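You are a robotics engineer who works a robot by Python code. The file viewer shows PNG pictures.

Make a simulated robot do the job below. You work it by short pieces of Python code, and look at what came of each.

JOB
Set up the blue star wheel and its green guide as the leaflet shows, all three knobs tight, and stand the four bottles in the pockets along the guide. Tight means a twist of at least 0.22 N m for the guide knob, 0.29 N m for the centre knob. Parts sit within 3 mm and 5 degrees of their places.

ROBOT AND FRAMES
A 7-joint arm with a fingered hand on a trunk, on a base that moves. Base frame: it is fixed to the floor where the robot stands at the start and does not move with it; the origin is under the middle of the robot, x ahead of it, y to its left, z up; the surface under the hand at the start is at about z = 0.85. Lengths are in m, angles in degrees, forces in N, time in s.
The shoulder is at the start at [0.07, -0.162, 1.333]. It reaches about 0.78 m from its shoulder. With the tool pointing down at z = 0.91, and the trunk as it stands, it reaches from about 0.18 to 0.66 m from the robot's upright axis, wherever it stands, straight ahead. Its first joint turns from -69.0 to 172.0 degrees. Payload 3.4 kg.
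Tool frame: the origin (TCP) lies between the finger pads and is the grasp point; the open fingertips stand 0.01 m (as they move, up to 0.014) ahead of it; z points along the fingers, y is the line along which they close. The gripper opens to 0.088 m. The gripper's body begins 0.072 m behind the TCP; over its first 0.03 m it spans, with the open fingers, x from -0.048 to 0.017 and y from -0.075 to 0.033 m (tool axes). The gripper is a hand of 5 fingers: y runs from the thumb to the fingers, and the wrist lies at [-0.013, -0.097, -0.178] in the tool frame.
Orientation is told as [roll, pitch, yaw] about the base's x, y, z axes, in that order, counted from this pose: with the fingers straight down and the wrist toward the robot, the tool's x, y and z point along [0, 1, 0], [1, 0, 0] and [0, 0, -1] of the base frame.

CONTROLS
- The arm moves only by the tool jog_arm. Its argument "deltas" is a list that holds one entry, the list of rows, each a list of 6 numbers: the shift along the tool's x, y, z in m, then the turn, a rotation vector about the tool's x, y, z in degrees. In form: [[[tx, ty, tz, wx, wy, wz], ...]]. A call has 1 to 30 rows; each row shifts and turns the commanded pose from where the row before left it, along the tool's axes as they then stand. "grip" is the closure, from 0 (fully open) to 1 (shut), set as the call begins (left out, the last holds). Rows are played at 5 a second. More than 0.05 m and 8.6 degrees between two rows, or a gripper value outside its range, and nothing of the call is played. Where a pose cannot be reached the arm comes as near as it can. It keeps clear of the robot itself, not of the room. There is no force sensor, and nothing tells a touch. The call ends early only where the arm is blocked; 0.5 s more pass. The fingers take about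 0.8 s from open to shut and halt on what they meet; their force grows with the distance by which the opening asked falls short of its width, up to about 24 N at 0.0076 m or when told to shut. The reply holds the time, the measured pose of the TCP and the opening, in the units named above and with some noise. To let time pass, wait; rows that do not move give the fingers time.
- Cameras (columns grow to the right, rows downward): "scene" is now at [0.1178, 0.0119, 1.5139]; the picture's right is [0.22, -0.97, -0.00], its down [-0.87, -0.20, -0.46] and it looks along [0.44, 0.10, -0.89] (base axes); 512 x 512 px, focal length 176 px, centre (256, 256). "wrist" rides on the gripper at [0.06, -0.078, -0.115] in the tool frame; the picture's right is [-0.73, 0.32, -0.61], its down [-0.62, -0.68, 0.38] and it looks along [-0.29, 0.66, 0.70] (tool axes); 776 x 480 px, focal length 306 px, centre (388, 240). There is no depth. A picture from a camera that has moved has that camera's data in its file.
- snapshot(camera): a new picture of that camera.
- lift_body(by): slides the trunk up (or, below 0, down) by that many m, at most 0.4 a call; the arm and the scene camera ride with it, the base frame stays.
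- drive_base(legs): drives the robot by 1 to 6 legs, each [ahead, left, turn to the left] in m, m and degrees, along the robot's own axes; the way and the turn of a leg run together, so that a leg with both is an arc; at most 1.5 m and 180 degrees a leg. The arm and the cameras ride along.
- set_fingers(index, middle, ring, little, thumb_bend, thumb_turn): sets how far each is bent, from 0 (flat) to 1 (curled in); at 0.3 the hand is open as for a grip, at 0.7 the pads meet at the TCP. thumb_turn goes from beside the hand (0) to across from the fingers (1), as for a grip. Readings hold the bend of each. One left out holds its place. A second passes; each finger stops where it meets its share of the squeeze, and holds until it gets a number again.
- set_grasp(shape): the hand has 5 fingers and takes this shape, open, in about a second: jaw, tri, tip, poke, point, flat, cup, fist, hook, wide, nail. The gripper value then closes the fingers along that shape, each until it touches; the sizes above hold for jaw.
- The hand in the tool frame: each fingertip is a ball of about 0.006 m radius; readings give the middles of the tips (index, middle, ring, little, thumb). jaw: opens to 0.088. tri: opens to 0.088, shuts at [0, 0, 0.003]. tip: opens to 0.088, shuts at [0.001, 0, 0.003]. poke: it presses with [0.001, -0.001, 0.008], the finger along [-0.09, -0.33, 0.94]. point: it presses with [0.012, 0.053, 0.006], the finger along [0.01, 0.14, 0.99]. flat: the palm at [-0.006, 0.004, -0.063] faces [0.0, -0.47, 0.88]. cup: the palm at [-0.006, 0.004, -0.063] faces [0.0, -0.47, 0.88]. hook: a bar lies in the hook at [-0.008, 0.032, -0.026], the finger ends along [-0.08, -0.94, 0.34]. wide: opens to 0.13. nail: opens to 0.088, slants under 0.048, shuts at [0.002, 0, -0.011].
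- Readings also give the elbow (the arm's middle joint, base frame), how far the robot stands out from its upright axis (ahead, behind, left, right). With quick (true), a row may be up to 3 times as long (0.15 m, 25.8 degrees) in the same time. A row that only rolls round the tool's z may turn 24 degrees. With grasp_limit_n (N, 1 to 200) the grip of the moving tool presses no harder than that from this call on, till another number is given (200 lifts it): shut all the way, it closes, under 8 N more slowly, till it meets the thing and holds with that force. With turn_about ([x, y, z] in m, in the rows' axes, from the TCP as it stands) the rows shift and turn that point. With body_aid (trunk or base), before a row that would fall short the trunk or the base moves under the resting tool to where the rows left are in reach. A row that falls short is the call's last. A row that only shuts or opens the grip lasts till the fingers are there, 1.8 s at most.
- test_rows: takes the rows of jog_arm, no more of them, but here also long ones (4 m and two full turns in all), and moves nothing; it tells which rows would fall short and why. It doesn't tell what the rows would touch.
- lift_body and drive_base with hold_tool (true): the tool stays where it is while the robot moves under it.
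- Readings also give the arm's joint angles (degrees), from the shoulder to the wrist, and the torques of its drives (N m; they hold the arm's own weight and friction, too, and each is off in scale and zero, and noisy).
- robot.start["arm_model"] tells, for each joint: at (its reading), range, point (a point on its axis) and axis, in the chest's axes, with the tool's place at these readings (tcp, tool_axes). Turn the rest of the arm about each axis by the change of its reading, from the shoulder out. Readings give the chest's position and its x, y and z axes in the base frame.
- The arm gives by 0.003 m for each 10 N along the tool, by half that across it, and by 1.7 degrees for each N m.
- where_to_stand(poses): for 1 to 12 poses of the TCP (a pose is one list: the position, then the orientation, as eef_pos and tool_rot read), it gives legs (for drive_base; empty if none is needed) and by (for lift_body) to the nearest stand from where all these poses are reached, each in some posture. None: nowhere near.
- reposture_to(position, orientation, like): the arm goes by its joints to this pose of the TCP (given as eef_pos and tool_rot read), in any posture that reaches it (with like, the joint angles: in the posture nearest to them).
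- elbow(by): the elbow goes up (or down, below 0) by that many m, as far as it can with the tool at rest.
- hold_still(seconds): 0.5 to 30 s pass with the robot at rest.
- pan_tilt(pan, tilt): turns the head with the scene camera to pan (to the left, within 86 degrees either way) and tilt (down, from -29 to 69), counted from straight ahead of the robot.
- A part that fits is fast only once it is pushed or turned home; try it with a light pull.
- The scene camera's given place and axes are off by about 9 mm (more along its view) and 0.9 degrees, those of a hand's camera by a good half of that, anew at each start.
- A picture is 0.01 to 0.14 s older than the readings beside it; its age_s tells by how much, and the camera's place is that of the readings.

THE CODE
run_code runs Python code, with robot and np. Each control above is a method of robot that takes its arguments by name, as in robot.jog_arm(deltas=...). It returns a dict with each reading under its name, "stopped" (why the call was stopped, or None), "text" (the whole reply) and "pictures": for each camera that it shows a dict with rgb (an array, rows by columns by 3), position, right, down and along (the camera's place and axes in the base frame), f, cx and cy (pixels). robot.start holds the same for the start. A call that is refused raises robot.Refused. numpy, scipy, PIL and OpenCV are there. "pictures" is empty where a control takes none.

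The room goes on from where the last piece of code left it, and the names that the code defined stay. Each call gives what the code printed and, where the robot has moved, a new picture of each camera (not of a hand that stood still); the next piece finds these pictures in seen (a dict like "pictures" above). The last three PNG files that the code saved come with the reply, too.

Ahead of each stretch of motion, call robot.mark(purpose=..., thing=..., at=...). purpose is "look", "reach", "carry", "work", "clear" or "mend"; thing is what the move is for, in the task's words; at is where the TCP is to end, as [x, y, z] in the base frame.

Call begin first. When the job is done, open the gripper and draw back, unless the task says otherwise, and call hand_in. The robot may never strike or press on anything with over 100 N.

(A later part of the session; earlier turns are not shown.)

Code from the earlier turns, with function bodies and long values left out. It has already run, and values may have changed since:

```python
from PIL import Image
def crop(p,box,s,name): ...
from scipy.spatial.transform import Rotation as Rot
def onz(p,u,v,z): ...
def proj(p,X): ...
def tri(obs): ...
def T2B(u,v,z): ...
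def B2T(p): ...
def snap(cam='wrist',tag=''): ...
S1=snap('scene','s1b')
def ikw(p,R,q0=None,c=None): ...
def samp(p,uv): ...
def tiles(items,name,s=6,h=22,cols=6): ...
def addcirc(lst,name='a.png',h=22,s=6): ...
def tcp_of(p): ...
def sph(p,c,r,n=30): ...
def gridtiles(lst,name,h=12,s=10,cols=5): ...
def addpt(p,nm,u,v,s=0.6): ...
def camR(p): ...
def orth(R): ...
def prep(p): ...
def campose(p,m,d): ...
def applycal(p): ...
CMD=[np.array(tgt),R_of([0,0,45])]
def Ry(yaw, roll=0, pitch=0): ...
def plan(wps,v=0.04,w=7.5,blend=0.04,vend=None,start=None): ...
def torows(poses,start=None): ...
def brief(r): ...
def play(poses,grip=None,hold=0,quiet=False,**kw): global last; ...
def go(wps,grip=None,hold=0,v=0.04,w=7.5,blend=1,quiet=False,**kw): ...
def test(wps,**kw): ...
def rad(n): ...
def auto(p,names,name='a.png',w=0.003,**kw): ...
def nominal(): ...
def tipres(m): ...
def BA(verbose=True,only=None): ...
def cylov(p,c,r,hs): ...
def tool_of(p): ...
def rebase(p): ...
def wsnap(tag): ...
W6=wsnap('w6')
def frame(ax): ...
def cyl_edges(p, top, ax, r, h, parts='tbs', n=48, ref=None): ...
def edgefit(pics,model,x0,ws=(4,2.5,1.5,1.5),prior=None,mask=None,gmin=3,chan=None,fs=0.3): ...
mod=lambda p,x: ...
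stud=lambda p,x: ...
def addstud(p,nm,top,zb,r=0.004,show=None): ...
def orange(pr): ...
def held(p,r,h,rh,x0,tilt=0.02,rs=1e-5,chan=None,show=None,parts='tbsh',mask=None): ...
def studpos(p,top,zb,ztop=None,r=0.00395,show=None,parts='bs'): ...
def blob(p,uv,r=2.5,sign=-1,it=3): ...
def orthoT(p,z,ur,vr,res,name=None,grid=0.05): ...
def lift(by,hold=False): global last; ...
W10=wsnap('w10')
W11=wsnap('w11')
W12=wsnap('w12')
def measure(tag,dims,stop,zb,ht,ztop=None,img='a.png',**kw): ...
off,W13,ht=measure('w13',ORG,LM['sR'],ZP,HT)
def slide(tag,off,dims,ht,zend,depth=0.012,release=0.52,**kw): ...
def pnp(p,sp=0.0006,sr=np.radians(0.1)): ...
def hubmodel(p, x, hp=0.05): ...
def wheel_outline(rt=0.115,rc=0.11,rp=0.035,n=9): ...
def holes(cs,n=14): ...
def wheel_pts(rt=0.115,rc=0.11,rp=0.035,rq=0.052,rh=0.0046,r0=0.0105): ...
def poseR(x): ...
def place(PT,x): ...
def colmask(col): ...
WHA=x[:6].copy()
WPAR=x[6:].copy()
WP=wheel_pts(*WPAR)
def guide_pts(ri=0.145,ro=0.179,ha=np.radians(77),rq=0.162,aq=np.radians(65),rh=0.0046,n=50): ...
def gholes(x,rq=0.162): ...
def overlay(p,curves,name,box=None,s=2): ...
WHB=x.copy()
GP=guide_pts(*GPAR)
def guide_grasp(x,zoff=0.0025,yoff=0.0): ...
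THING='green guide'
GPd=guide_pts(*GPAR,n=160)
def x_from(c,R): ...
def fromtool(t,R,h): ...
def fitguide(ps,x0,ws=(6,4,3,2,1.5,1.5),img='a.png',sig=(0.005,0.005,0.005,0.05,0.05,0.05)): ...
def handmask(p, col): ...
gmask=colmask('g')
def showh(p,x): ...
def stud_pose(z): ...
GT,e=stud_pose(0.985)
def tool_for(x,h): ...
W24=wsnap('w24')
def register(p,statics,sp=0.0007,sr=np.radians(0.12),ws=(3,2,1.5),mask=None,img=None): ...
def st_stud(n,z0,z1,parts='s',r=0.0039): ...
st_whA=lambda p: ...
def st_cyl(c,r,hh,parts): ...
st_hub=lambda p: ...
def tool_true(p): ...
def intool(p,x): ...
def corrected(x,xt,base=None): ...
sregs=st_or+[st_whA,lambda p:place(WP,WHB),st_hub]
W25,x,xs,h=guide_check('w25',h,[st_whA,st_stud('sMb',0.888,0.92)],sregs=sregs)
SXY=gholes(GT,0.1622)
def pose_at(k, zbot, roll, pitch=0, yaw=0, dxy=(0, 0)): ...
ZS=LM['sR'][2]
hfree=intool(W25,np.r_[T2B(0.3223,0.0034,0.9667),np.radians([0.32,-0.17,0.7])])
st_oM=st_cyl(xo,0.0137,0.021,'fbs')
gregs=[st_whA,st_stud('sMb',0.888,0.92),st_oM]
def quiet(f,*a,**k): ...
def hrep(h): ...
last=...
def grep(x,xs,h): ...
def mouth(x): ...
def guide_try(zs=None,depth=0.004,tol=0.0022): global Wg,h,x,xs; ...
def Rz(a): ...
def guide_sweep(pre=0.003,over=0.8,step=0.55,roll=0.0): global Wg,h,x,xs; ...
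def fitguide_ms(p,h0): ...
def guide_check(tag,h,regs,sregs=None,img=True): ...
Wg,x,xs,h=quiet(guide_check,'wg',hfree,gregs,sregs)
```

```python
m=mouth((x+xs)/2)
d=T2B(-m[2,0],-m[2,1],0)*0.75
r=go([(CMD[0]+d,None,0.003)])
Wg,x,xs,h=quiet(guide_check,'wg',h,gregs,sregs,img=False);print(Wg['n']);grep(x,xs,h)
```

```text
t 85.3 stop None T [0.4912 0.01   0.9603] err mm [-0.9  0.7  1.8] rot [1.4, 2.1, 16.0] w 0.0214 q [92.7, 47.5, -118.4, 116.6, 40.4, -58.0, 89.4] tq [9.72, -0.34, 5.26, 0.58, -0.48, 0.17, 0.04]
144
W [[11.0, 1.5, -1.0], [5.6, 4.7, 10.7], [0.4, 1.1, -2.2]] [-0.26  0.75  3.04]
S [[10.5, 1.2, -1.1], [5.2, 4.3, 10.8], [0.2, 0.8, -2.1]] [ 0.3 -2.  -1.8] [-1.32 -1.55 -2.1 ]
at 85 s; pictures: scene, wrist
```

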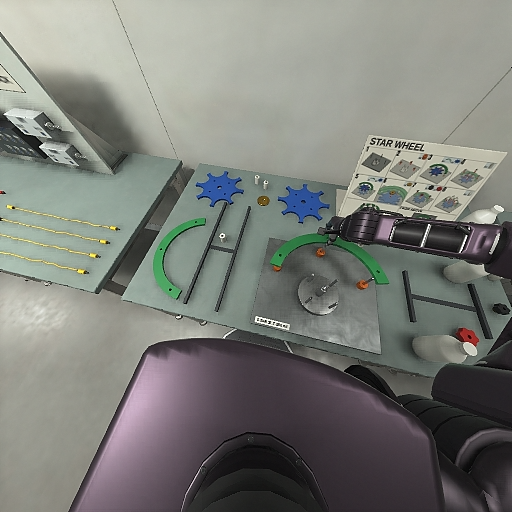

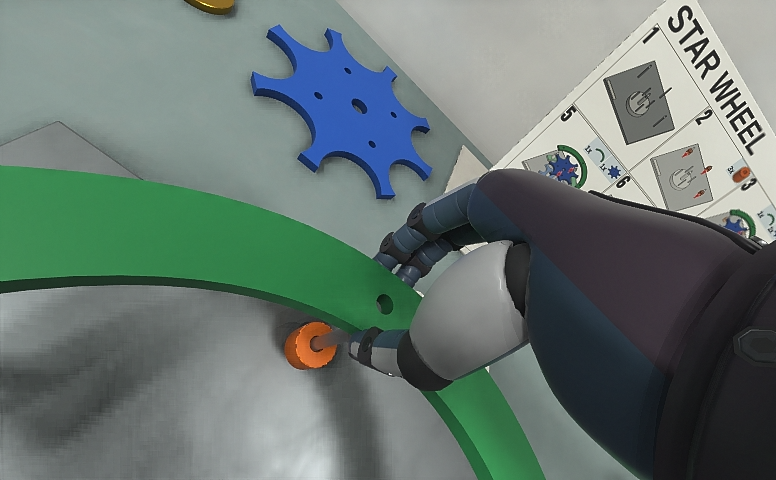

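```python
Rr=Rot.from_rotvec(T2B(np.radians(-1.2),0,0)).as_matrix()
r=go([(CMD[0]+T2B(-0.0006,-0.0012,-0.0008),Rr@CMD[1],0.001)],w=0.7)
Wg,x,xs,h=quiet(guide_check,'wg',h,gregs,sregs,img=False);print(Wg['n']);grep(x,xs,h)
```

```text
t 86.4 stop None T [0.4905 0.008  0.9595] err mm [-1.1 -0.1  1.8] rot [0.3, 2.1, 16.0] w 0.0214 q [92.7, 47.1, -118.5, 116.7, 40.2, -59.0, 89.4] tq [10.39, -0.25, 4.84, 0.4, -0.4, 0.02, 0.0]
140
W [[9.7, 1.0, -0.7], [5.4, 3.5, 9.9], [1.3, 0.7, -6.2]] [-1.08  0.1   2.59]
S [[9.8, 0.7, -1.0], [5.3, 3.3, 9.7], [1.0, 0.3, -6.3]] [ 0.1 -2.1 -1.8] [-1.7  -1.64 -1.63]
at 86 s; pictures: scene, wrist
```

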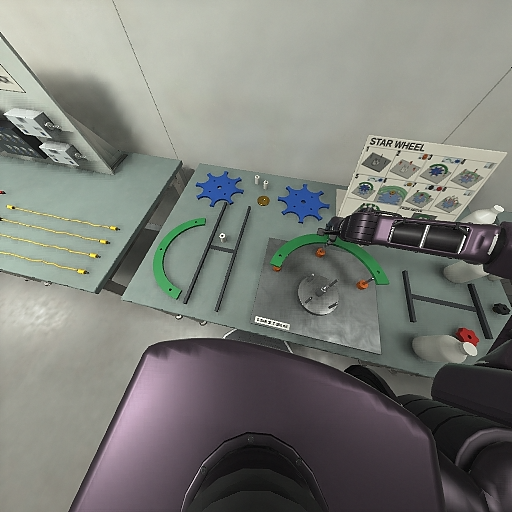

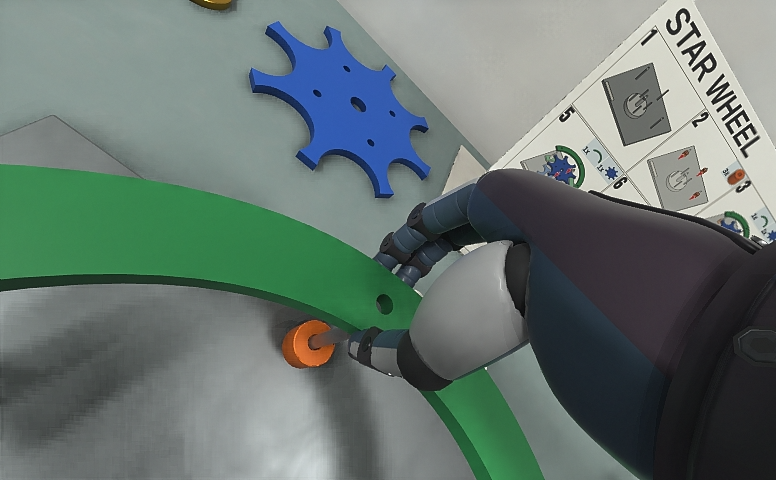

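```python
def swing(k,a,dz=0,roll=0,n=5):
    piv=SXY[k].copy();P=[]
    for j in range(1,n+1):
        f=j/n;g_=min(1,2*f);Rr=Rot.from_rotvec(T2B(np.radians(roll*g_),0,0)).as_matrix()
        P.append((piv+Rz(a*f)@(CMD[0]-piv)+[0,0,dz*g_],Rz(a*f)@Rr@CMD[1]))
    return play(P)
r=swing(2,-1.7,dz=-0.0012,roll=0.8)
Wg,x,xs,h=quiet(guide_check,'wg',h,gregs,sregs,img=False);print(Wg['n']);grep(x,xs,h)
```

```text
t 87.5 stop None T [0.4878 0.0061 0.958 ] err mm [0.5 0.9 1.5] rot [0.9, 2.1, 14.5] w 0.0214 q [92.1, 47.9, -118.2, 117.6, 39.4, -59.9, 91.0] tq [9.72, 0.34, 5.29, 0.88, -0.52, 0.06, 0.13]
142
W [[2.1, 0.6, -0.9], [1.7, 0.8, 8.8], [1.4, 0.5, -7.5]] [-1.3   0.34  1.09]
S [[1.8, 0.5, -0.5], [1.6, 0.5, 8.9], [1.5, 0.4, -7.6]] [ 0.4 -2.2 -1.8] [-1.68 -2.1  -1.65]
at 88 s; pictures: scene, wrist
```

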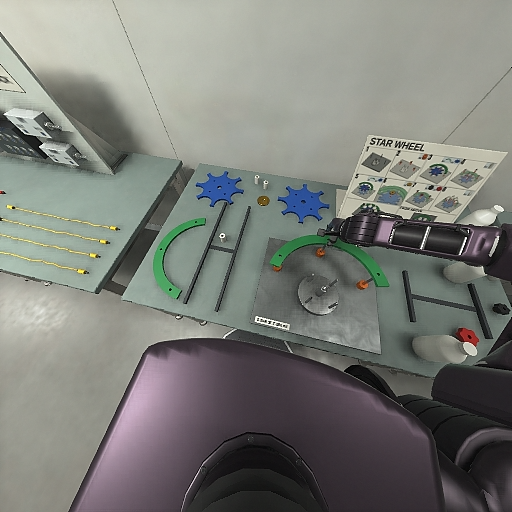

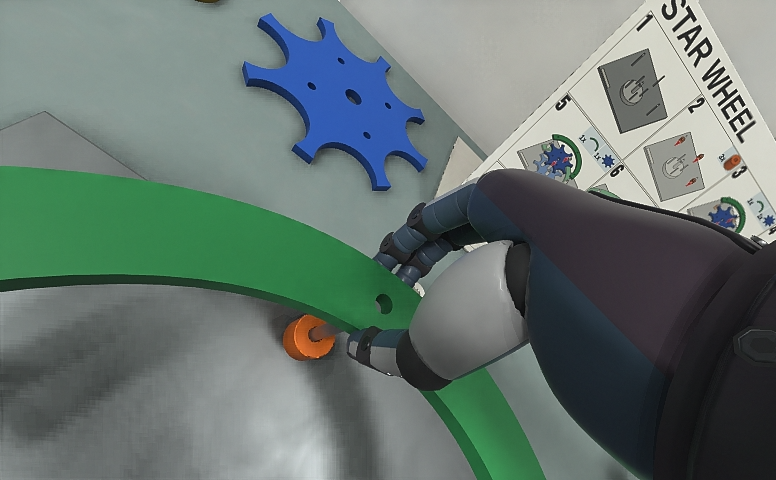

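```python
Rr=Rot.from_rotvec(T2B(np.radians(0.5),0,0)).as_matrix()
r=go([(CMD[0]+T2B(-0.0014,-0.0004,-0.0005),Rz(-0.2)@Rr@CMD[1],0.0008)],w=0.7)
Wg,x,xs,h=quiet(guide_check,'wg',h,gregs,sregs,img=False);print(Wg['n']);grep(x,xs,h)
```

```text
t 88.4 stop None T [0.4853 0.0057 0.9574] err mm [-0.6  1.   1.4] rot [1.4, 2.2, 14.0] w 0.0214 q [91.8, 48.4, -118.0, 118.1, 39.0, -59.9, 91.7] tq [9.34, 0.17, 5.15, 1.11, -0.31, 0.17, 0.09]
142
W [[-0.9, 0.8, -3.9], [-0.5, 0.6, 7.9], [-0.2, 0.8, -7.2]] [-0.65  0.03  0.83]
S [[-0.6, 0.5, -4.6], [-0.4, 0.3, 7.5], [-0.3, 0.5, -7.3]] [ 0.5 -2.2 -1.7] [-2.08 -2.03 -1.82]
at 88 s; pictures: scene, wrist
```

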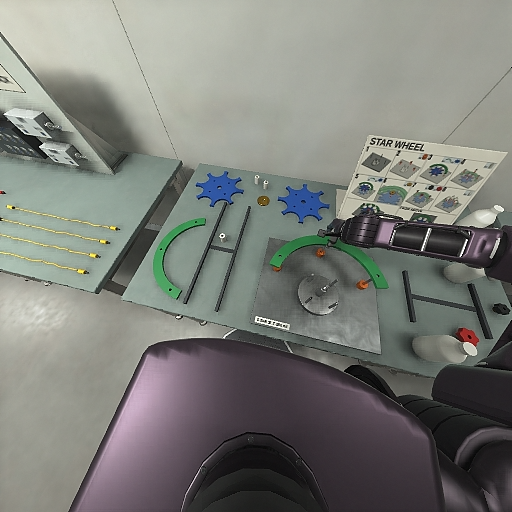

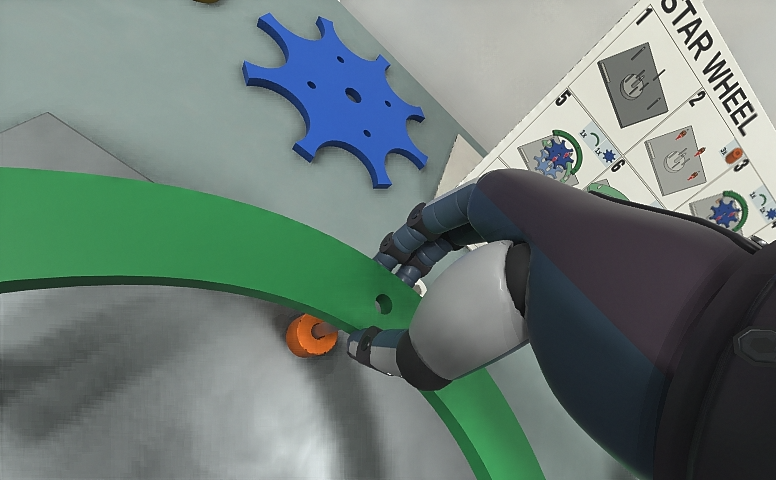

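```python
Rr=Rot.from_rotvec(T2B(np.radians(0.6),0,0)).as_matrix()
p0=CMD[0]+T2B(0.0006,-0.0001,-0.002)
r=go([(p0,Rr@CMD[1],0.002),(p0-[0,0,0.014],None,0.003)],w=0.7)
gregs2=[st_whA,st_oM]
Wg,x,xs,h=quiet(guide_check,'wg',h,gregs2,sregs,img=False);print(Wg['n']);grep(x,xs,h)
```

```text
t 90.3 stop None T [0.4849 0.0058 0.941 ] err mm [-1.6  1.2  1. ] rot [2.1, 2.3, 14.2] w 0.0213 q [91.8, 47.8, -120.1, 117.0, 37.7, -57.7, 93.3] tq [9.61, -0.14, 5.04, 0.9, -0.42, 0.13, 0.1]
142
W [[-0.6, 0.8, -20.2], [-0.1, 0.5, -8.2], [0.4, 0.7, -25.2]] [-0.97 -0.56  0.77]
S [[-3.2, 0.2, -19.8], [-1.5, -0.9, -7.1], [0.3, 0.2, -24.6]] [ 0.6 -2.3 -1.5] [-2.76 -2.87 -1.66]
at 90 s; pictures: scene, wrist
```

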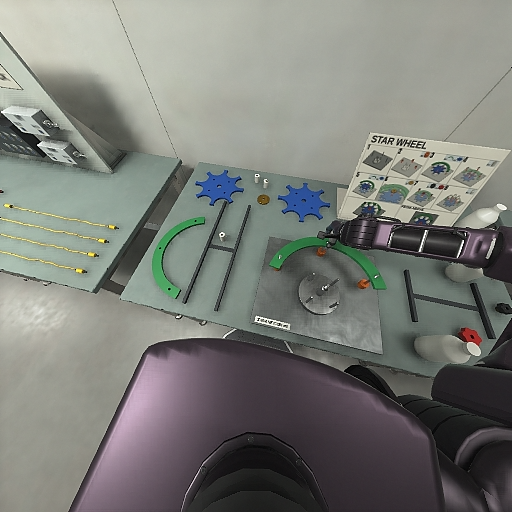

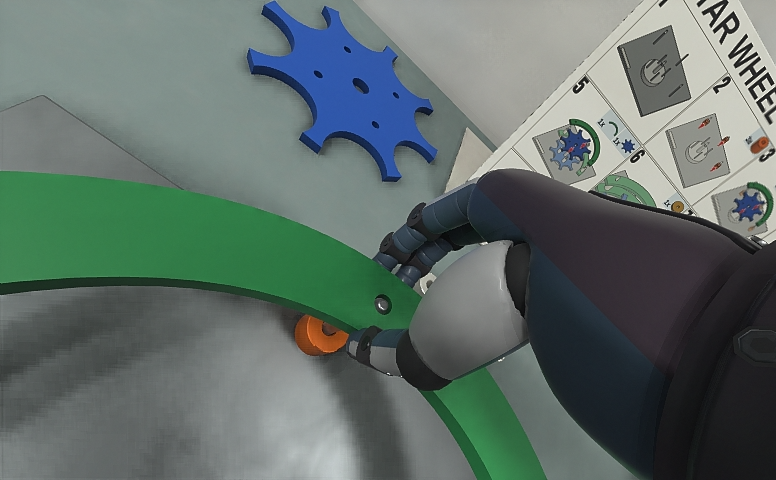

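```python
Rr=Rot.from_rotvec(T2B(np.radians(0.7),np.radians(0.3),0)).as_matrix()
p0=CMD[0].copy()
r=go([(p0-[0,0,0.008],Rr@CMD[1],0.006),(p0-[0,0,0.0485],None,0.008)],w=0.7)
Wg,x,xs,h=quiet(guide_check,'wg',h,[st_whA],[st_whA,lambda p:place(WP,WHB),st_hub],img=True);print(Wg['n']);grep(x,xs,h);print(gholes(x)[:,2])
```

```text
t 92.3 stop None T [0.4847 0.0047 0.8933] err mm [-1.8  0.1  1.8] rot [2.8, 2.5, 14.0] w 0.0213 q [84.2, 45.9, -120.6, 111.4, 30.4, -53.7, 96.9] tq [9.72, 0.05, 4.95, 1.32, -0.31, 0.21, 0.11]
138
W [[-0.2, 0.6, -69.4], [-0.3, 0.6, -56.5], [-0.4, 0.5, -71.6]] [-0.42 -0.29  1.  ]
S [[-2.3, -0.0, -69.3], [-1.6, -0.4, -55.7], [-1.0, -0.0, -71.2]] [ 1.1 -2.3 -1.4] [-2.7  -3.24 -1.92]
[0.89520803 0.89456665 0.89300608]
at 92 s; pictures: scene, wrist, b.png
```

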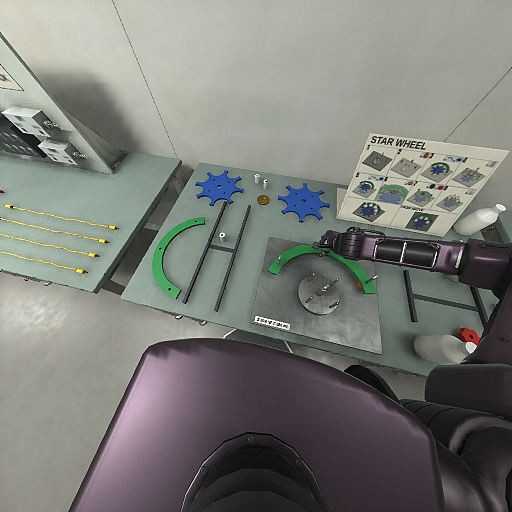

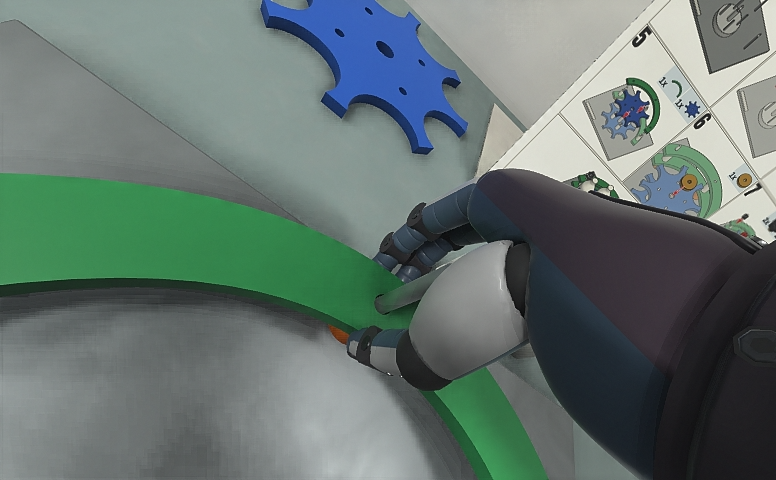

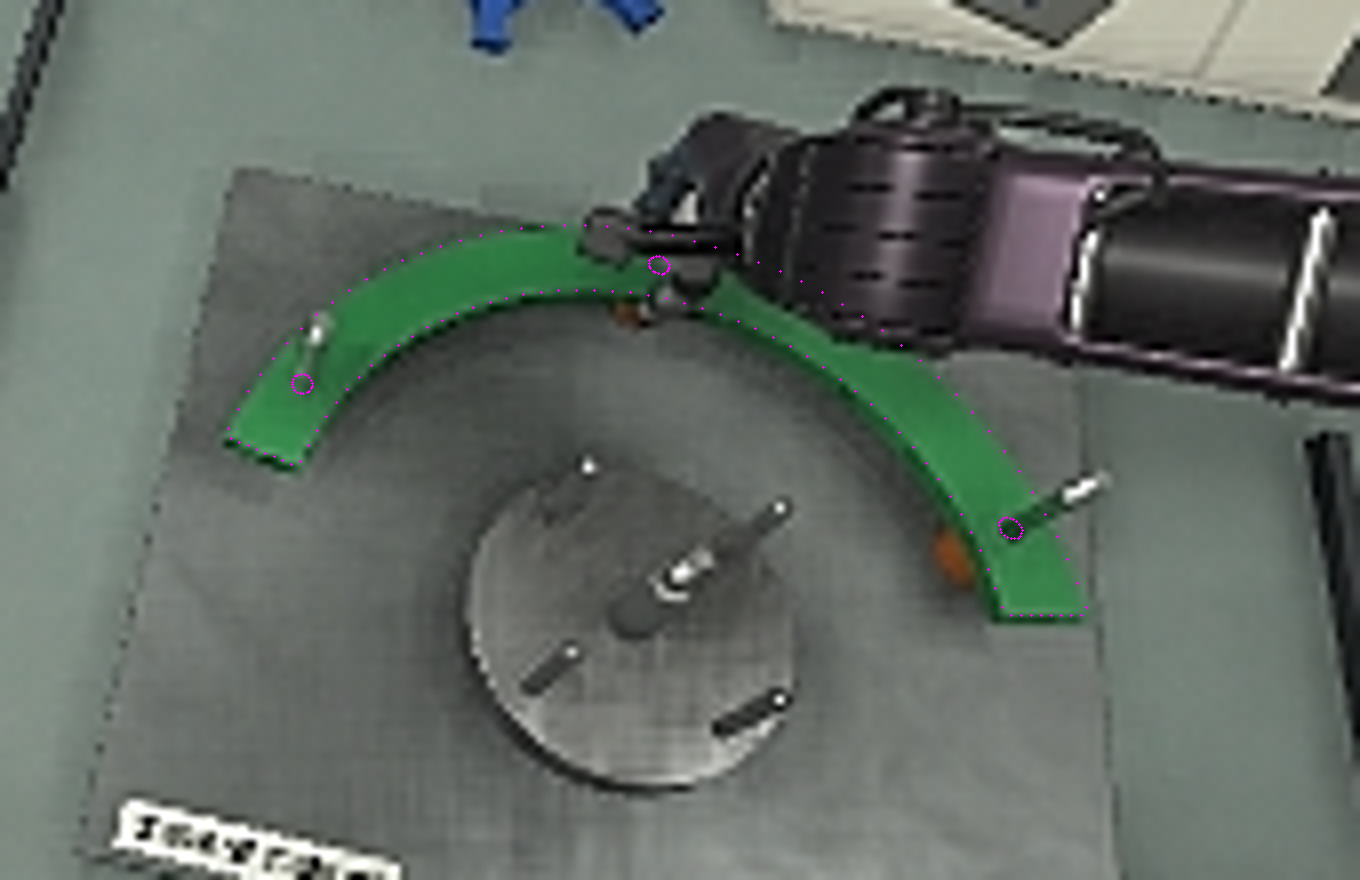

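```python
r=go([(CMD[0]-[0,0,0.0018],None,0.002)])
print(r['fingertips'],r['bend'])
robot.mark(purpose='clear',thing=THING,at=list(CMD[0]+[0,0,0.08]))
r=play([],grip=0.68,hold=1);print(r['fingertips'],r['bend'])
Wa=wsnap('wa')
r=play([],grip=0.42,hold=1);print(r['fingertips'],r['bend'])
Wg,x,xs,h=quiet(guide_check,'w40',h,[st_whA],[st_whA,lambda p:place(WP,WHB),st_hub],img=False);print(Wg['n']);grep(x,xs,h);print(gholes(x)[:,2]);G1=x.copy()
crop(Wa,(320,220,460,400),5,'a.png')
```

```text
t 92.9 stop None T [0.4854 0.0055 0.8919] err mm [-1.2  0.8  2.2] rot [2.8, 2.5, 14.0] w 0.0214 q [83.9, 45.7, -120.5, 111.1, 30.3, -53.7, 97.0] tq [8.93, -0.16, 4.92, 1.41, -0.34, 0.43, 0.1]
[[0.0075, 0.0175, 0.0031], [-0.0075, 0.0176, 0.0027], [-0.0222, -0.0038, -0.056], [-0.0312, -0.0051, -0.0585], [0.0, -0.0209, 0.002]] [0.6, 0.6, 1.0, 1.0, 0.56, 1.0]
t 94.0 stop None T [0.485  0.0041 0.8905] err mm [-1.5 -0.5  0.8] rot [2.8, 2.5, 13.9] w 0.0304 q [83.8, 45.7, -120.5, 111.1, 30.2, -53.7, 97.1] tq [9.52, 0.45, 4.72, 0.75, -0.52, 0.05, 0.05]
[[0.0077, 0.0193, 0.0028], [-0.0069, 0.0199, 0.0031], [-0.0211, -0.0057, -0.0476], [-0.0304, -0.0065, -0.0524], [0.0007, -0.0221, 0.0015]] [0.58, 0.58, 0.96, 0.97, 0.55, 1.0]
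t 95.2 stop None T [0.4853 0.004  0.8907] err mm [-1.2 -0.6  1. ] rot [2.8, 2.5, 13.9] w 0.0498 q [83.8, 45.7, -120.5, 111.1, 30.2, -53.7, 97.0] tq [9.57, 0.56, 4.43, 1.09, -0.37, 0.06, 0.01]
[[0.0083, 0.0312, 0.0028], [-0.0065, 0.0309, 0.0028], [-0.021, -0.0053, -0.0476], [-0.0296, -0.0073, -0.0513], [0.0001, -0.0317, 0.0023]] [0.47, 0.47, 0.95, 0.96, 0.48, 1.0]
138
W [[-0.1, 0.1, -71.4], [0.8, -0.5, -57.9], [1.8, 0.1, -71.7]] [-0.07 -0.06  0.6 ]
S [[-2.9, -0.1, -70.3], [-1.2, -1.2, -54.9], [0.5, -0.1, -70.4]] [-0.1 -1.2 -2.2] [-2.51 -2.85 -1.65]
[0.8932534  0.89317405 0.89290456]
at 95 s; pictures: scene, wrist, a.png
```

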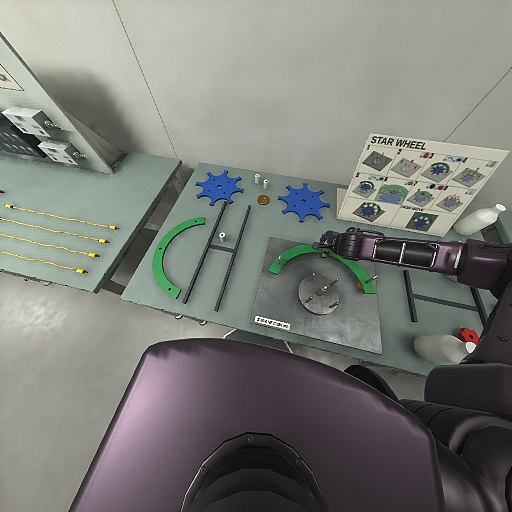

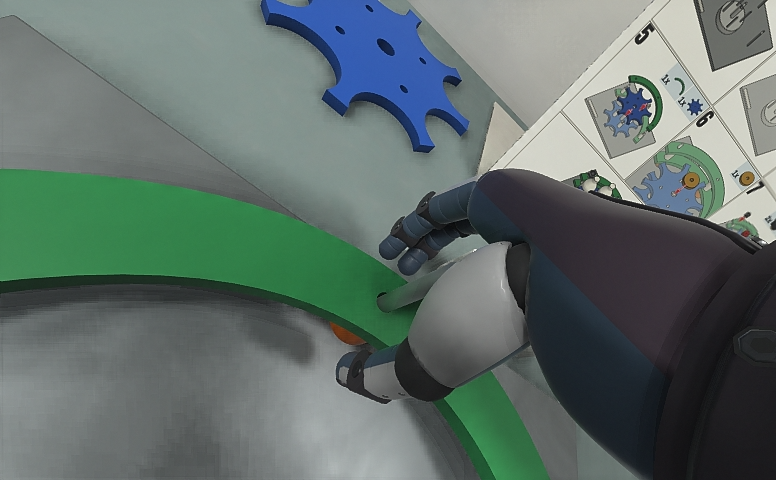

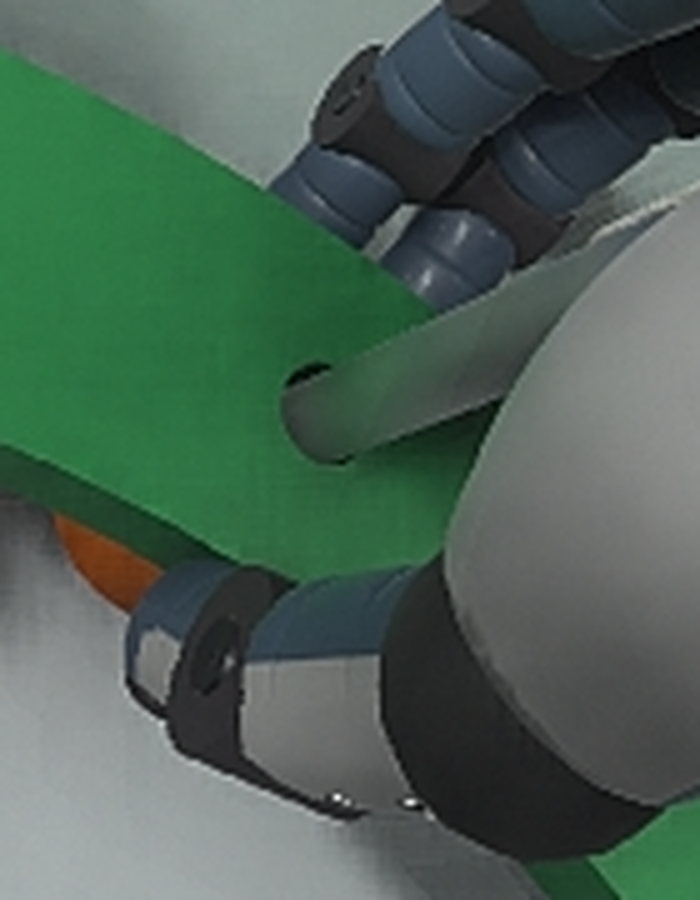

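```python
S5=applycal(snap('scene','s5'))
A=np.vstack([np.array(Image.fromarray(p['rgb']).crop((200,315,320,365)).resize((1200,500),Image.LANCZOS)) for p in(S1,S5)])
Image.fromarray((255*(A/255)**0.7).astype(np.uint8)).save('a.png')
print(B2T(S1['position']),B2T(S5['position']))
for ps in ([[*T2B(0.767,0.03,0.86),0,0,39.6]],[[*T2B(0.816,0.327,0.875),0,0,30]],[[*T2B(0.85,0.1,0.86),0,0,15]]):
    print(robot.where_to_stand(poses=ps)['text'])
```

```text
[0.12107725 0.16549545 1.52223972] [0.12165307 0.16665651 1.4406735 ]
legs: [[0.15, 0.0, 0.0]]
by: -0.2
legs: [[0.15, 0.15, 0.0], [0.0, 0.0, 15.0]]
by: -0.2
legs: [[0.15, 0.075, 0.0], [0.0, 0.0, 15.0]]
by: -0.2
at 95 s; pictures: scene, wrist, a.png
```

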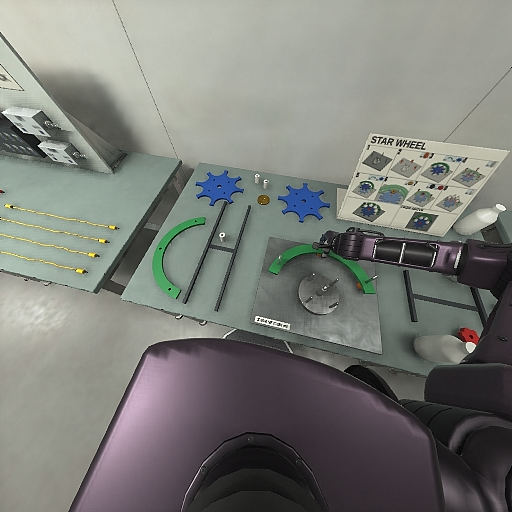

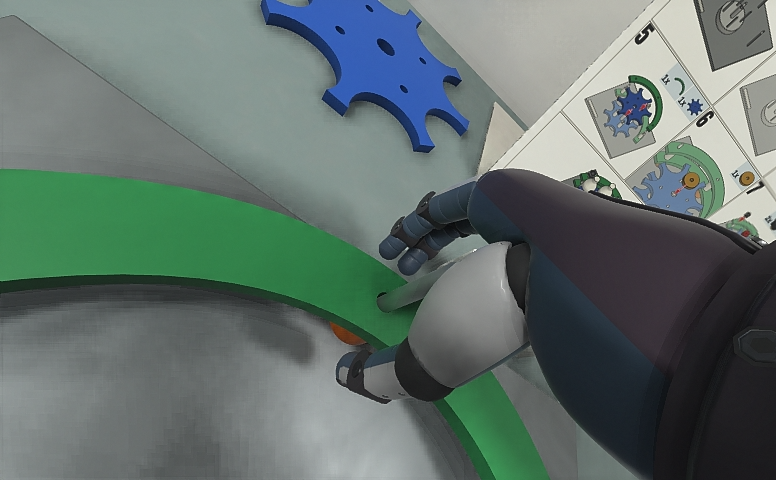

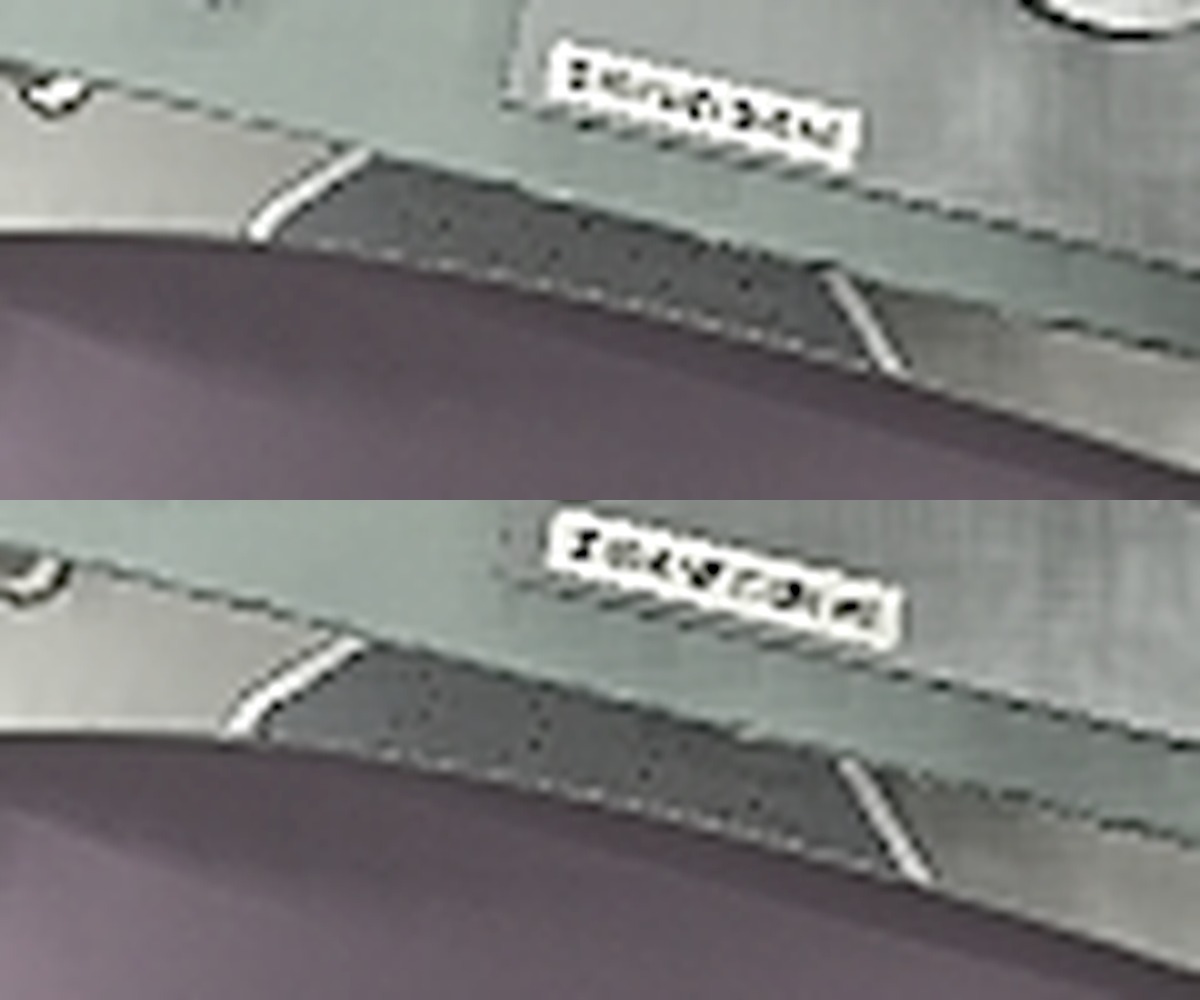

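```python
def wheel_grasp(c,psi,dx=0.0715,zoff=0.0):
    R=Ry(psi);return np.array(c)-R[:,0]*dx+[0,0,-zoff],R
def stand(u,v,zs,hd=0):
    return T2B(u,v,zs),Rz(15+hd)
qf=np.array([80,40,-110,90,40,-50,70.])
for zs in(1.255,1.21,1.17):
  for v in(0.15,0.25):
    s=f'{zs} {v}: '
    for psi in(-65.4,-20.4,24.6):
        q,e,a=ikw(*wheel_grasp(WHA[:3],psi),qf,stand(0,v,zs));s+=f'| {psi}: e{e*1e3:.0f} el{q[3]:.0f} j6 {q[5]:.0f} '
    for psi in(-21.5,23.5,68.5):
      for z in(0.975,0.89):
        q,e,a=ikw(*wheel_grasp(np.r_[GT[:2],z],psi),qf,stand(0,v,zs));s+=f'| H{psi}: e{e*1e3:.0f},{a:.0f} el{q[3]:.0f} j6 {q[5]:.0f} '
    print(s)
```

```text
1.255 0.15: | -65.4: e30 el12 j6 -69 | -20.4: e17 el12 j6 -38 | 24.6: e66 el12 j6 -30 | H-21.5: e66,5 el142 j6 -79 | H-21.5: e14,3 el142 j6 -79 | H23.5: e0,0 el141 j6 -46 | H23.5: e0,0 el131 j6 -39 | H68.5: e0,0 el121 j6 -40 | H68.5: e0,0 el112 j6 -28 
1.255 0.25: | -65.4: e17 el12 j6 -64 | -20.4: e16 el12 j6 -35 | 24.6: e73 el12 j6 -31 | H-21.5: e26,2 el142 j6 -58 | H-21.5: e0,0 el137 j6 -61 | H23.5: e0,0 el128 j6 -32 | H23.5: e0,0 el119 j6 -19 | H68.5: e0,0 el110 j6 -47 | H68.5: e0,0 el101 j6 -38 
1.21 0.15: | -65.4: e19 el12 j6 -72 | -20.4: e4 el12 j6 -44 | 24.6: e54 el12 j6 -34 | H-21.5: e76,8 el142 j6 -79 | H-21.5: e45,2 el142 j6 -79 | H23.5: e9,1 el142 j6 -50 | H23.5: e0,0 el137 j6 -42 | H68.5: e0,0 el124 j6 -47 | H68.5: e0,0 el118 j6 -34 
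1.21 0.25: | -65.4: e6 el12 j6 -67 | -20.4: e3 el12 j6 -40 | 24.6: e61 el12 j6 -36 | H-21.5: e37,4 el142 j6 -62 | H-21.5: e8,1 el142 j6 -60 | H23.5: e0,0 el131 j6 -41 | H23.5: e0,0 el125 j6 -26 | H68.5: e0,0 el112 j6 -54 | H68.5: e0,0 el106 j6 -42 
1.17 0.15: | -65.4: e11 el12 j6 -75 | -20.4: e0 el28 j6 -51 | 24.6: e45 el12 j6 -38 | H-21.5: e78,9 el142 j6 -79 | H-21.5: e66,5 el142 j6 -79 | H23.5: e14,2 el142 j6 -56 | H23.5: e0,0 el141 j6 -46 | H68.5: e0,0 el125 j6 -52 | H68.5: e0,0 el121 j6 -40 
1.17 0.25: | -65.4: e0 el22 j6 -75 | -20.4: e0 el29 j6 -46 | 24.6: e52 el12 j6 -40 | H-21.5: e41,5 el142 j6 -71 | H-21.5: e26,2 el142 j6 -58 | H23.5: e0,0 el132 j6 -50 | H23.5: e0,0 el128 j6 -32 | H68.5: e0,0 el113 j6 -60 | H68.5: e0,0 el110 j6 -47
at 95 s; pictures: none, as the robot has not moved
```

```python
X,e=tri([(W24,637.7,9.3),(W6,733,172.3),(W13,734,162.5),(W12,686,182)]);print('top left',B2T(X),e)
print('foot corner',B2T(onz(W24,445.5,152.5,0.853)),B2T(onz(W25,454.5,145,0.853)))
print('lower corner',B2T(onz(W10,364,296,0.853)),B2T(onz(W11,455,370,0.853)))
for uv in((256,340),(230,339),(290,347),(200,339),(170,341),(330,359)):
    print(uv,B2T(onz(S5,*uv,0.85)).round(3))
for uv in((230,330),(290,343)):print('edge',B2T(onz(S5,*uv,0.85)).round(3))
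```

```text
top left [ 0.8271899  -0.05162981  1.11456507] [array([ 0.4, -0.5]), array([-0. ,  0.4]), array([-0.8, -0.1]), array([0.4, 0.1])]
foot corner [ 0.86545453 -0.04930922  0.853     ] [ 0.86257497 -0.04884953  0.853     ]
lower corner [ 0.67868891 -0.05387431  0.853     ] [ 0.68044768 -0.11287151  0.853     ]
(256, 340) [0.142 0.168 0.85 ]
(230, 339) [0.126 0.245 0.85 ]
(290, 347) [0.148 0.065 0.85 ]
(200, 339) [0.104 0.334 0.85 ]
(170, 341) [0.078 0.419 0.85 ]
(330, 359) [ 0.145 -0.053  0.85 ]
edge [0.15  0.253 0.85 ]
edge [0.159 0.066 0.85 ]
at 95 s; pictures: none, as the robot has not moved
```

```python
THING='blue star wheel'
psi=np.degrees(WHA[5])-22.5
def wheel_grasp(xw,psi,dx=0.0715,zoff=0.0035,roll=3.0,pitch=0.8):
    R=Ry(psi);p=np.array(xw[:3])-R[:,0]*dx-[0,0,zoff]
    # roll: the ring finger's side lower; pitch: the thumb lower
    return p,R@Rot.from_euler('y',roll,degrees=True).as_matrix()@Rot.from_euler('x',-pitch,degrees=True).as_matrix()
gp,gR=wheel_grasp(WHA,psi)
print(B2T(gp),[(gR@np.array(f))[2].round(4) for f in([0.005,0.049,0.002],[-0.009,0.05,0.003],[-0.023,0.05,0],[-0.036,0.048,-0.016],[0,-0.05,0.001])])
p0=CMD[0].copy()
hov=gp+T2B(-0.004,0.006,0.145)
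wp=[(p0+[0,0,0.075],None),(T2B(0.53,0.015,0.99),Ry(-5)),(hov,gR)]
test(wp)
robot.mark(purpose='reach',thing=THING,at=list(gp))
r=go(wp)
r=robot.set_grasp(shape='wide');last=r;print(r['fingertips'],r['bend'],r['grip_width'])
r=lift(-0.10)
W41=wsnap('w41')
```

```text
[0.71319363 0.027545   0.85626552] [np.float64(-0.0011), np.float64(-0.0028), np.float64(-0.0005), np.float64(0.0148), np.float64(-0.0017)]
every row is in reach
fingertips at the last pose, as now bent (base frame): [[0.707, 0.222, 0.999], [0.706, 0.207, 0.999], [0.667, 0.194, 1.047], [0.665, 0.185, 1.052], [0.644, 0.22, 0.999]]
t 97.8 stop None T [0.7079 0.0348 1.0029] err mm [-1.3  1.2  1.6] rot [3.0, -0.6, -5.2] w 0.0505 q [90.1, 14.3, -111.0, 48.0, 69.5, -52.8, 69.2] tq [14.76, 0.51, 3.28, -1.06, -0.4, 0.37, 0.03]
[[0.0051, 0.0694, -0.0113], [-0.0089, 0.07, -0.0104], [-0.0227, 0.0658, -0.0115], [-0.0392, 0.058, -0.0236], [-0.0012, -0.0698, -0.0114]] [0.14, 0.16, 0.17, 0.14, 0.0, 1.0] 0.1285
t 100.4 stop None T [0.7081 0.0334 0.9026] err mm [-1.1 -0.2  1.3] rot [3.1, -0.7, -5.3] w 0.1301 q [89.0, 14.5, -109.3, 47.8, 67.7, -53.1, 69.1] tq [13.77, -0.24, 3.41, -1.25, -0.42, 0.38, -0.02]
[-0.639, 0.301] [-0.037, 0.1444, 1.1561] [0.784, 0.261, 0.261, 0.288]
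at 100 s; pictures: scene, wrist
```

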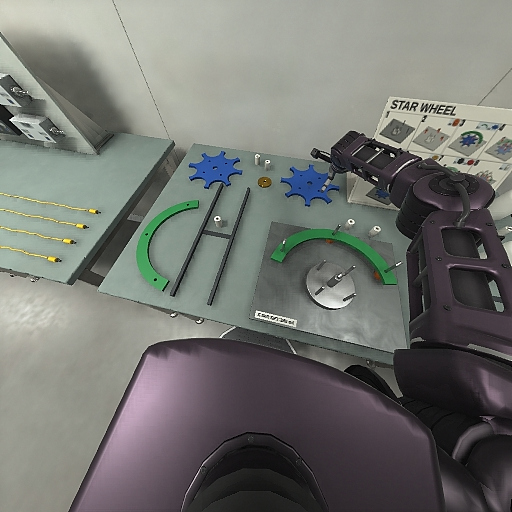

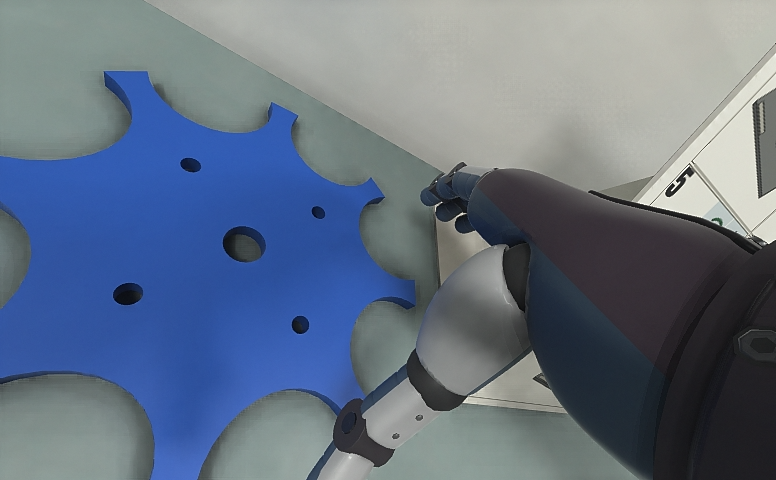

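```python
WPd=wheel_pts(*WPAR)
bmask=colmask('b')
def fitwheel(p,x0,ws=(7,4,2.5,1.5,1.5),img=None,sig=(0.005,0.005,0.005,0.05,0.05,0.05),pr=True):
    x,i=edgefit([p],lambda p,x:place(WPd,x),x0,ws=ws,mask=bmask,prior=lambda y:(y-x0)/np.array(sig))
    E,N,ok=i['dat'][0];e=np.abs(((proj(p,place(WPd,x)[0])-E)*N).sum(1))[ok]
    if pr:print('wheel',B2T(x[:3]).round(4),np.degrees(x[3:]).round(2),i['n'],(e<0.4).sum(),i['med'],'sd',(i['sd'][:3]*1e3).round(2),np.degrees(i['sd'][3:]).round(2))
    if img: overlay(p,[proj(p,place(WPd,x)[0])],img)
    return x,(e<0.4).sum()
x,n=fitwheel(W41,WHA);print(B2T(WHA[:3]))
# what the picture says is where the wheel lies relative to the reading of the hand
xe=x.copy();xe[3:5]=0
err=tool_true(W41)[0]-CMD[0];print(B2T(err)*1e3)
gp,gR=wheel_grasp(xe,np.degrees(x[5])-22.5);gp=gp-err
r=go([(gp+[0,0,0.02],gR,0.012),(gp+[0,0,0.002],gR,0.008)],grip=0.16);print(r['fingertips'])
W42=wsnap('w42');x,n=fitwheel(W42,x);t,R=tool_true(W42);print((R.T@(x[:3]-t)*1e3).round(1),[round((t+R@f)[2]-x[2],4) for f in np.array(r['fingertips'])])
```

```text
wheel [0.7381 0.096  0.8595] [0.01 0.05 2.03] 164 142 0.2 sd [0.04 0.03 0.07] [0.05 0.06 0.02]
[0.73812706 0.09455675 0.85976552]
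[-1.14593568  1.09684741  1.67019582]
t 102.0 stop None T [0.7125 0.0295 0.8565] err mm [-1.7  1.6  0.2] rot [3.1, -0.7, -5.3] w 0.1094 q [82.7, 11.3, -108.2, 38.4, 66.8, -48.0, 65.8] tq [14.24, -0.09, 2.99, -0.93, -0.41, 0.35, 0.06]
[[0.0045, 0.0603, -0.0041], [-0.0083, 0.0603, -0.003], [-0.0225, 0.0607, -0.0076], [-0.0359, 0.0568, -0.0228], [0.0001, -0.0615, -0.0049]]
wheel [0.7378 0.0963 0.8586] [-0.08  0.04  2.06] 143 105 0.21 sd [0.03 0.03 0.05] [0.04 0.04 0.02]
[71.5  0.3  1.9] [np.float64(0.0032), np.float64(0.0014), np.float64(0.0052), np.float64(0.0196), np.float64(0.0022)]
at 102 s; pictures: scene, wrist
```

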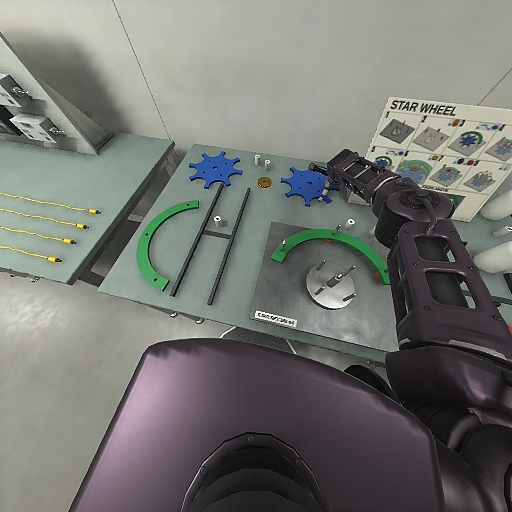

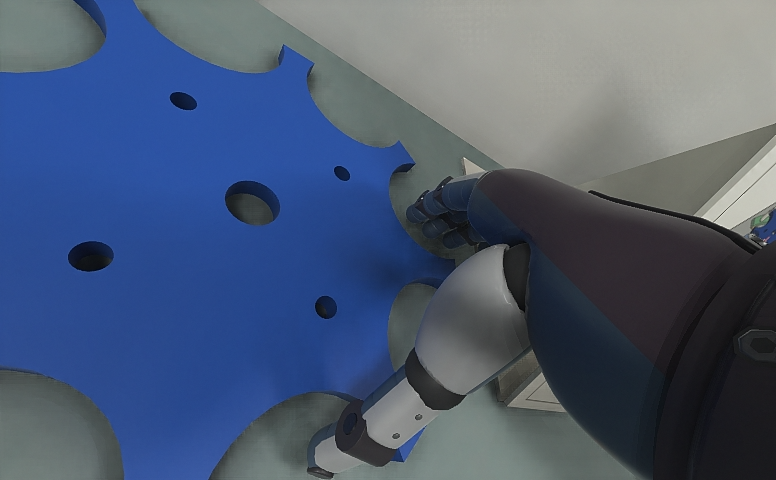

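```python
r=go([(CMD[0]+[0,0,-0.0025],CMD[1]@Rot.from_euler('y',1.5,degrees=True).as_matrix(),0.002)],grip=0.25,w=1);print(r['fingertips'])
r=play([],grip=1.0,hold=1,grasp_limit_n=200);print(r['fingertips'],r['bend'])
W43=wsnap('w43');x,n=fitwheel(W43,x);t,R=tool_true(W43);print((R.T@(x[:3]-t)*1e3).round(1),[float(round((t+R@f)[2]-x[2],4)) for f in np.array(r['fingertips'])])
crop(W43,(280,150,520,480),4,'a.png')
```

```text
t 103.2 stop None T [0.7127 0.0297 0.8561] err mm [-1.6  1.8  2.3] rot [4.6, -0.9, -5.3] w 0.0989 q [82.5, 12.0, -107.8, 39.0, 66.7, -46.8, 66.3] tq [11.48, 0.53, 2.69, -0.14, 0.0, 0.05, 0.06]
[[0.005, 0.0542, -0.0004], [-0.009, 0.0558, -0.0007], [-0.0233, 0.0554, -0.0033], [-0.0368, 0.0528, -0.0208], [0.0004, -0.0551, -0.0015]]
t 103.9 stop None T [0.715 0.028 0.857] err mm [0.8 0.1 3.2] rot [4.6, -1.1, -5.4] w 0.0889 q [82.6, 12.1, -107.7, 39.0, 66.7, -46.7, 66.3] tq [10.11, -0.12, 2.09, 0.01, 0.37, -0.25, -0.04]
[[0.0047, 0.0474, 0.0031], [-0.0091, 0.054, 0.0019], [-0.0234, 0.0483, -0.0002], [-0.0361, 0.0454, -0.0141], [-0.0003, -0.0527, -0.0003]] [0.3, 0.27, 0.32, 0.35, 0.24, 0.97]
wheel [0.7378 0.0964 0.8592] [-0.04  0.04  1.29] 145 103 0.23 sd [0.04 0.03 0.05] [0.05 0.05 0.02]
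[71.6 -2.1  4.1] [-0.0035, -0.0032, -0.0024, 0.0104, -0.0024]
at 104 s; pictures: scene, wrist, a.png
```

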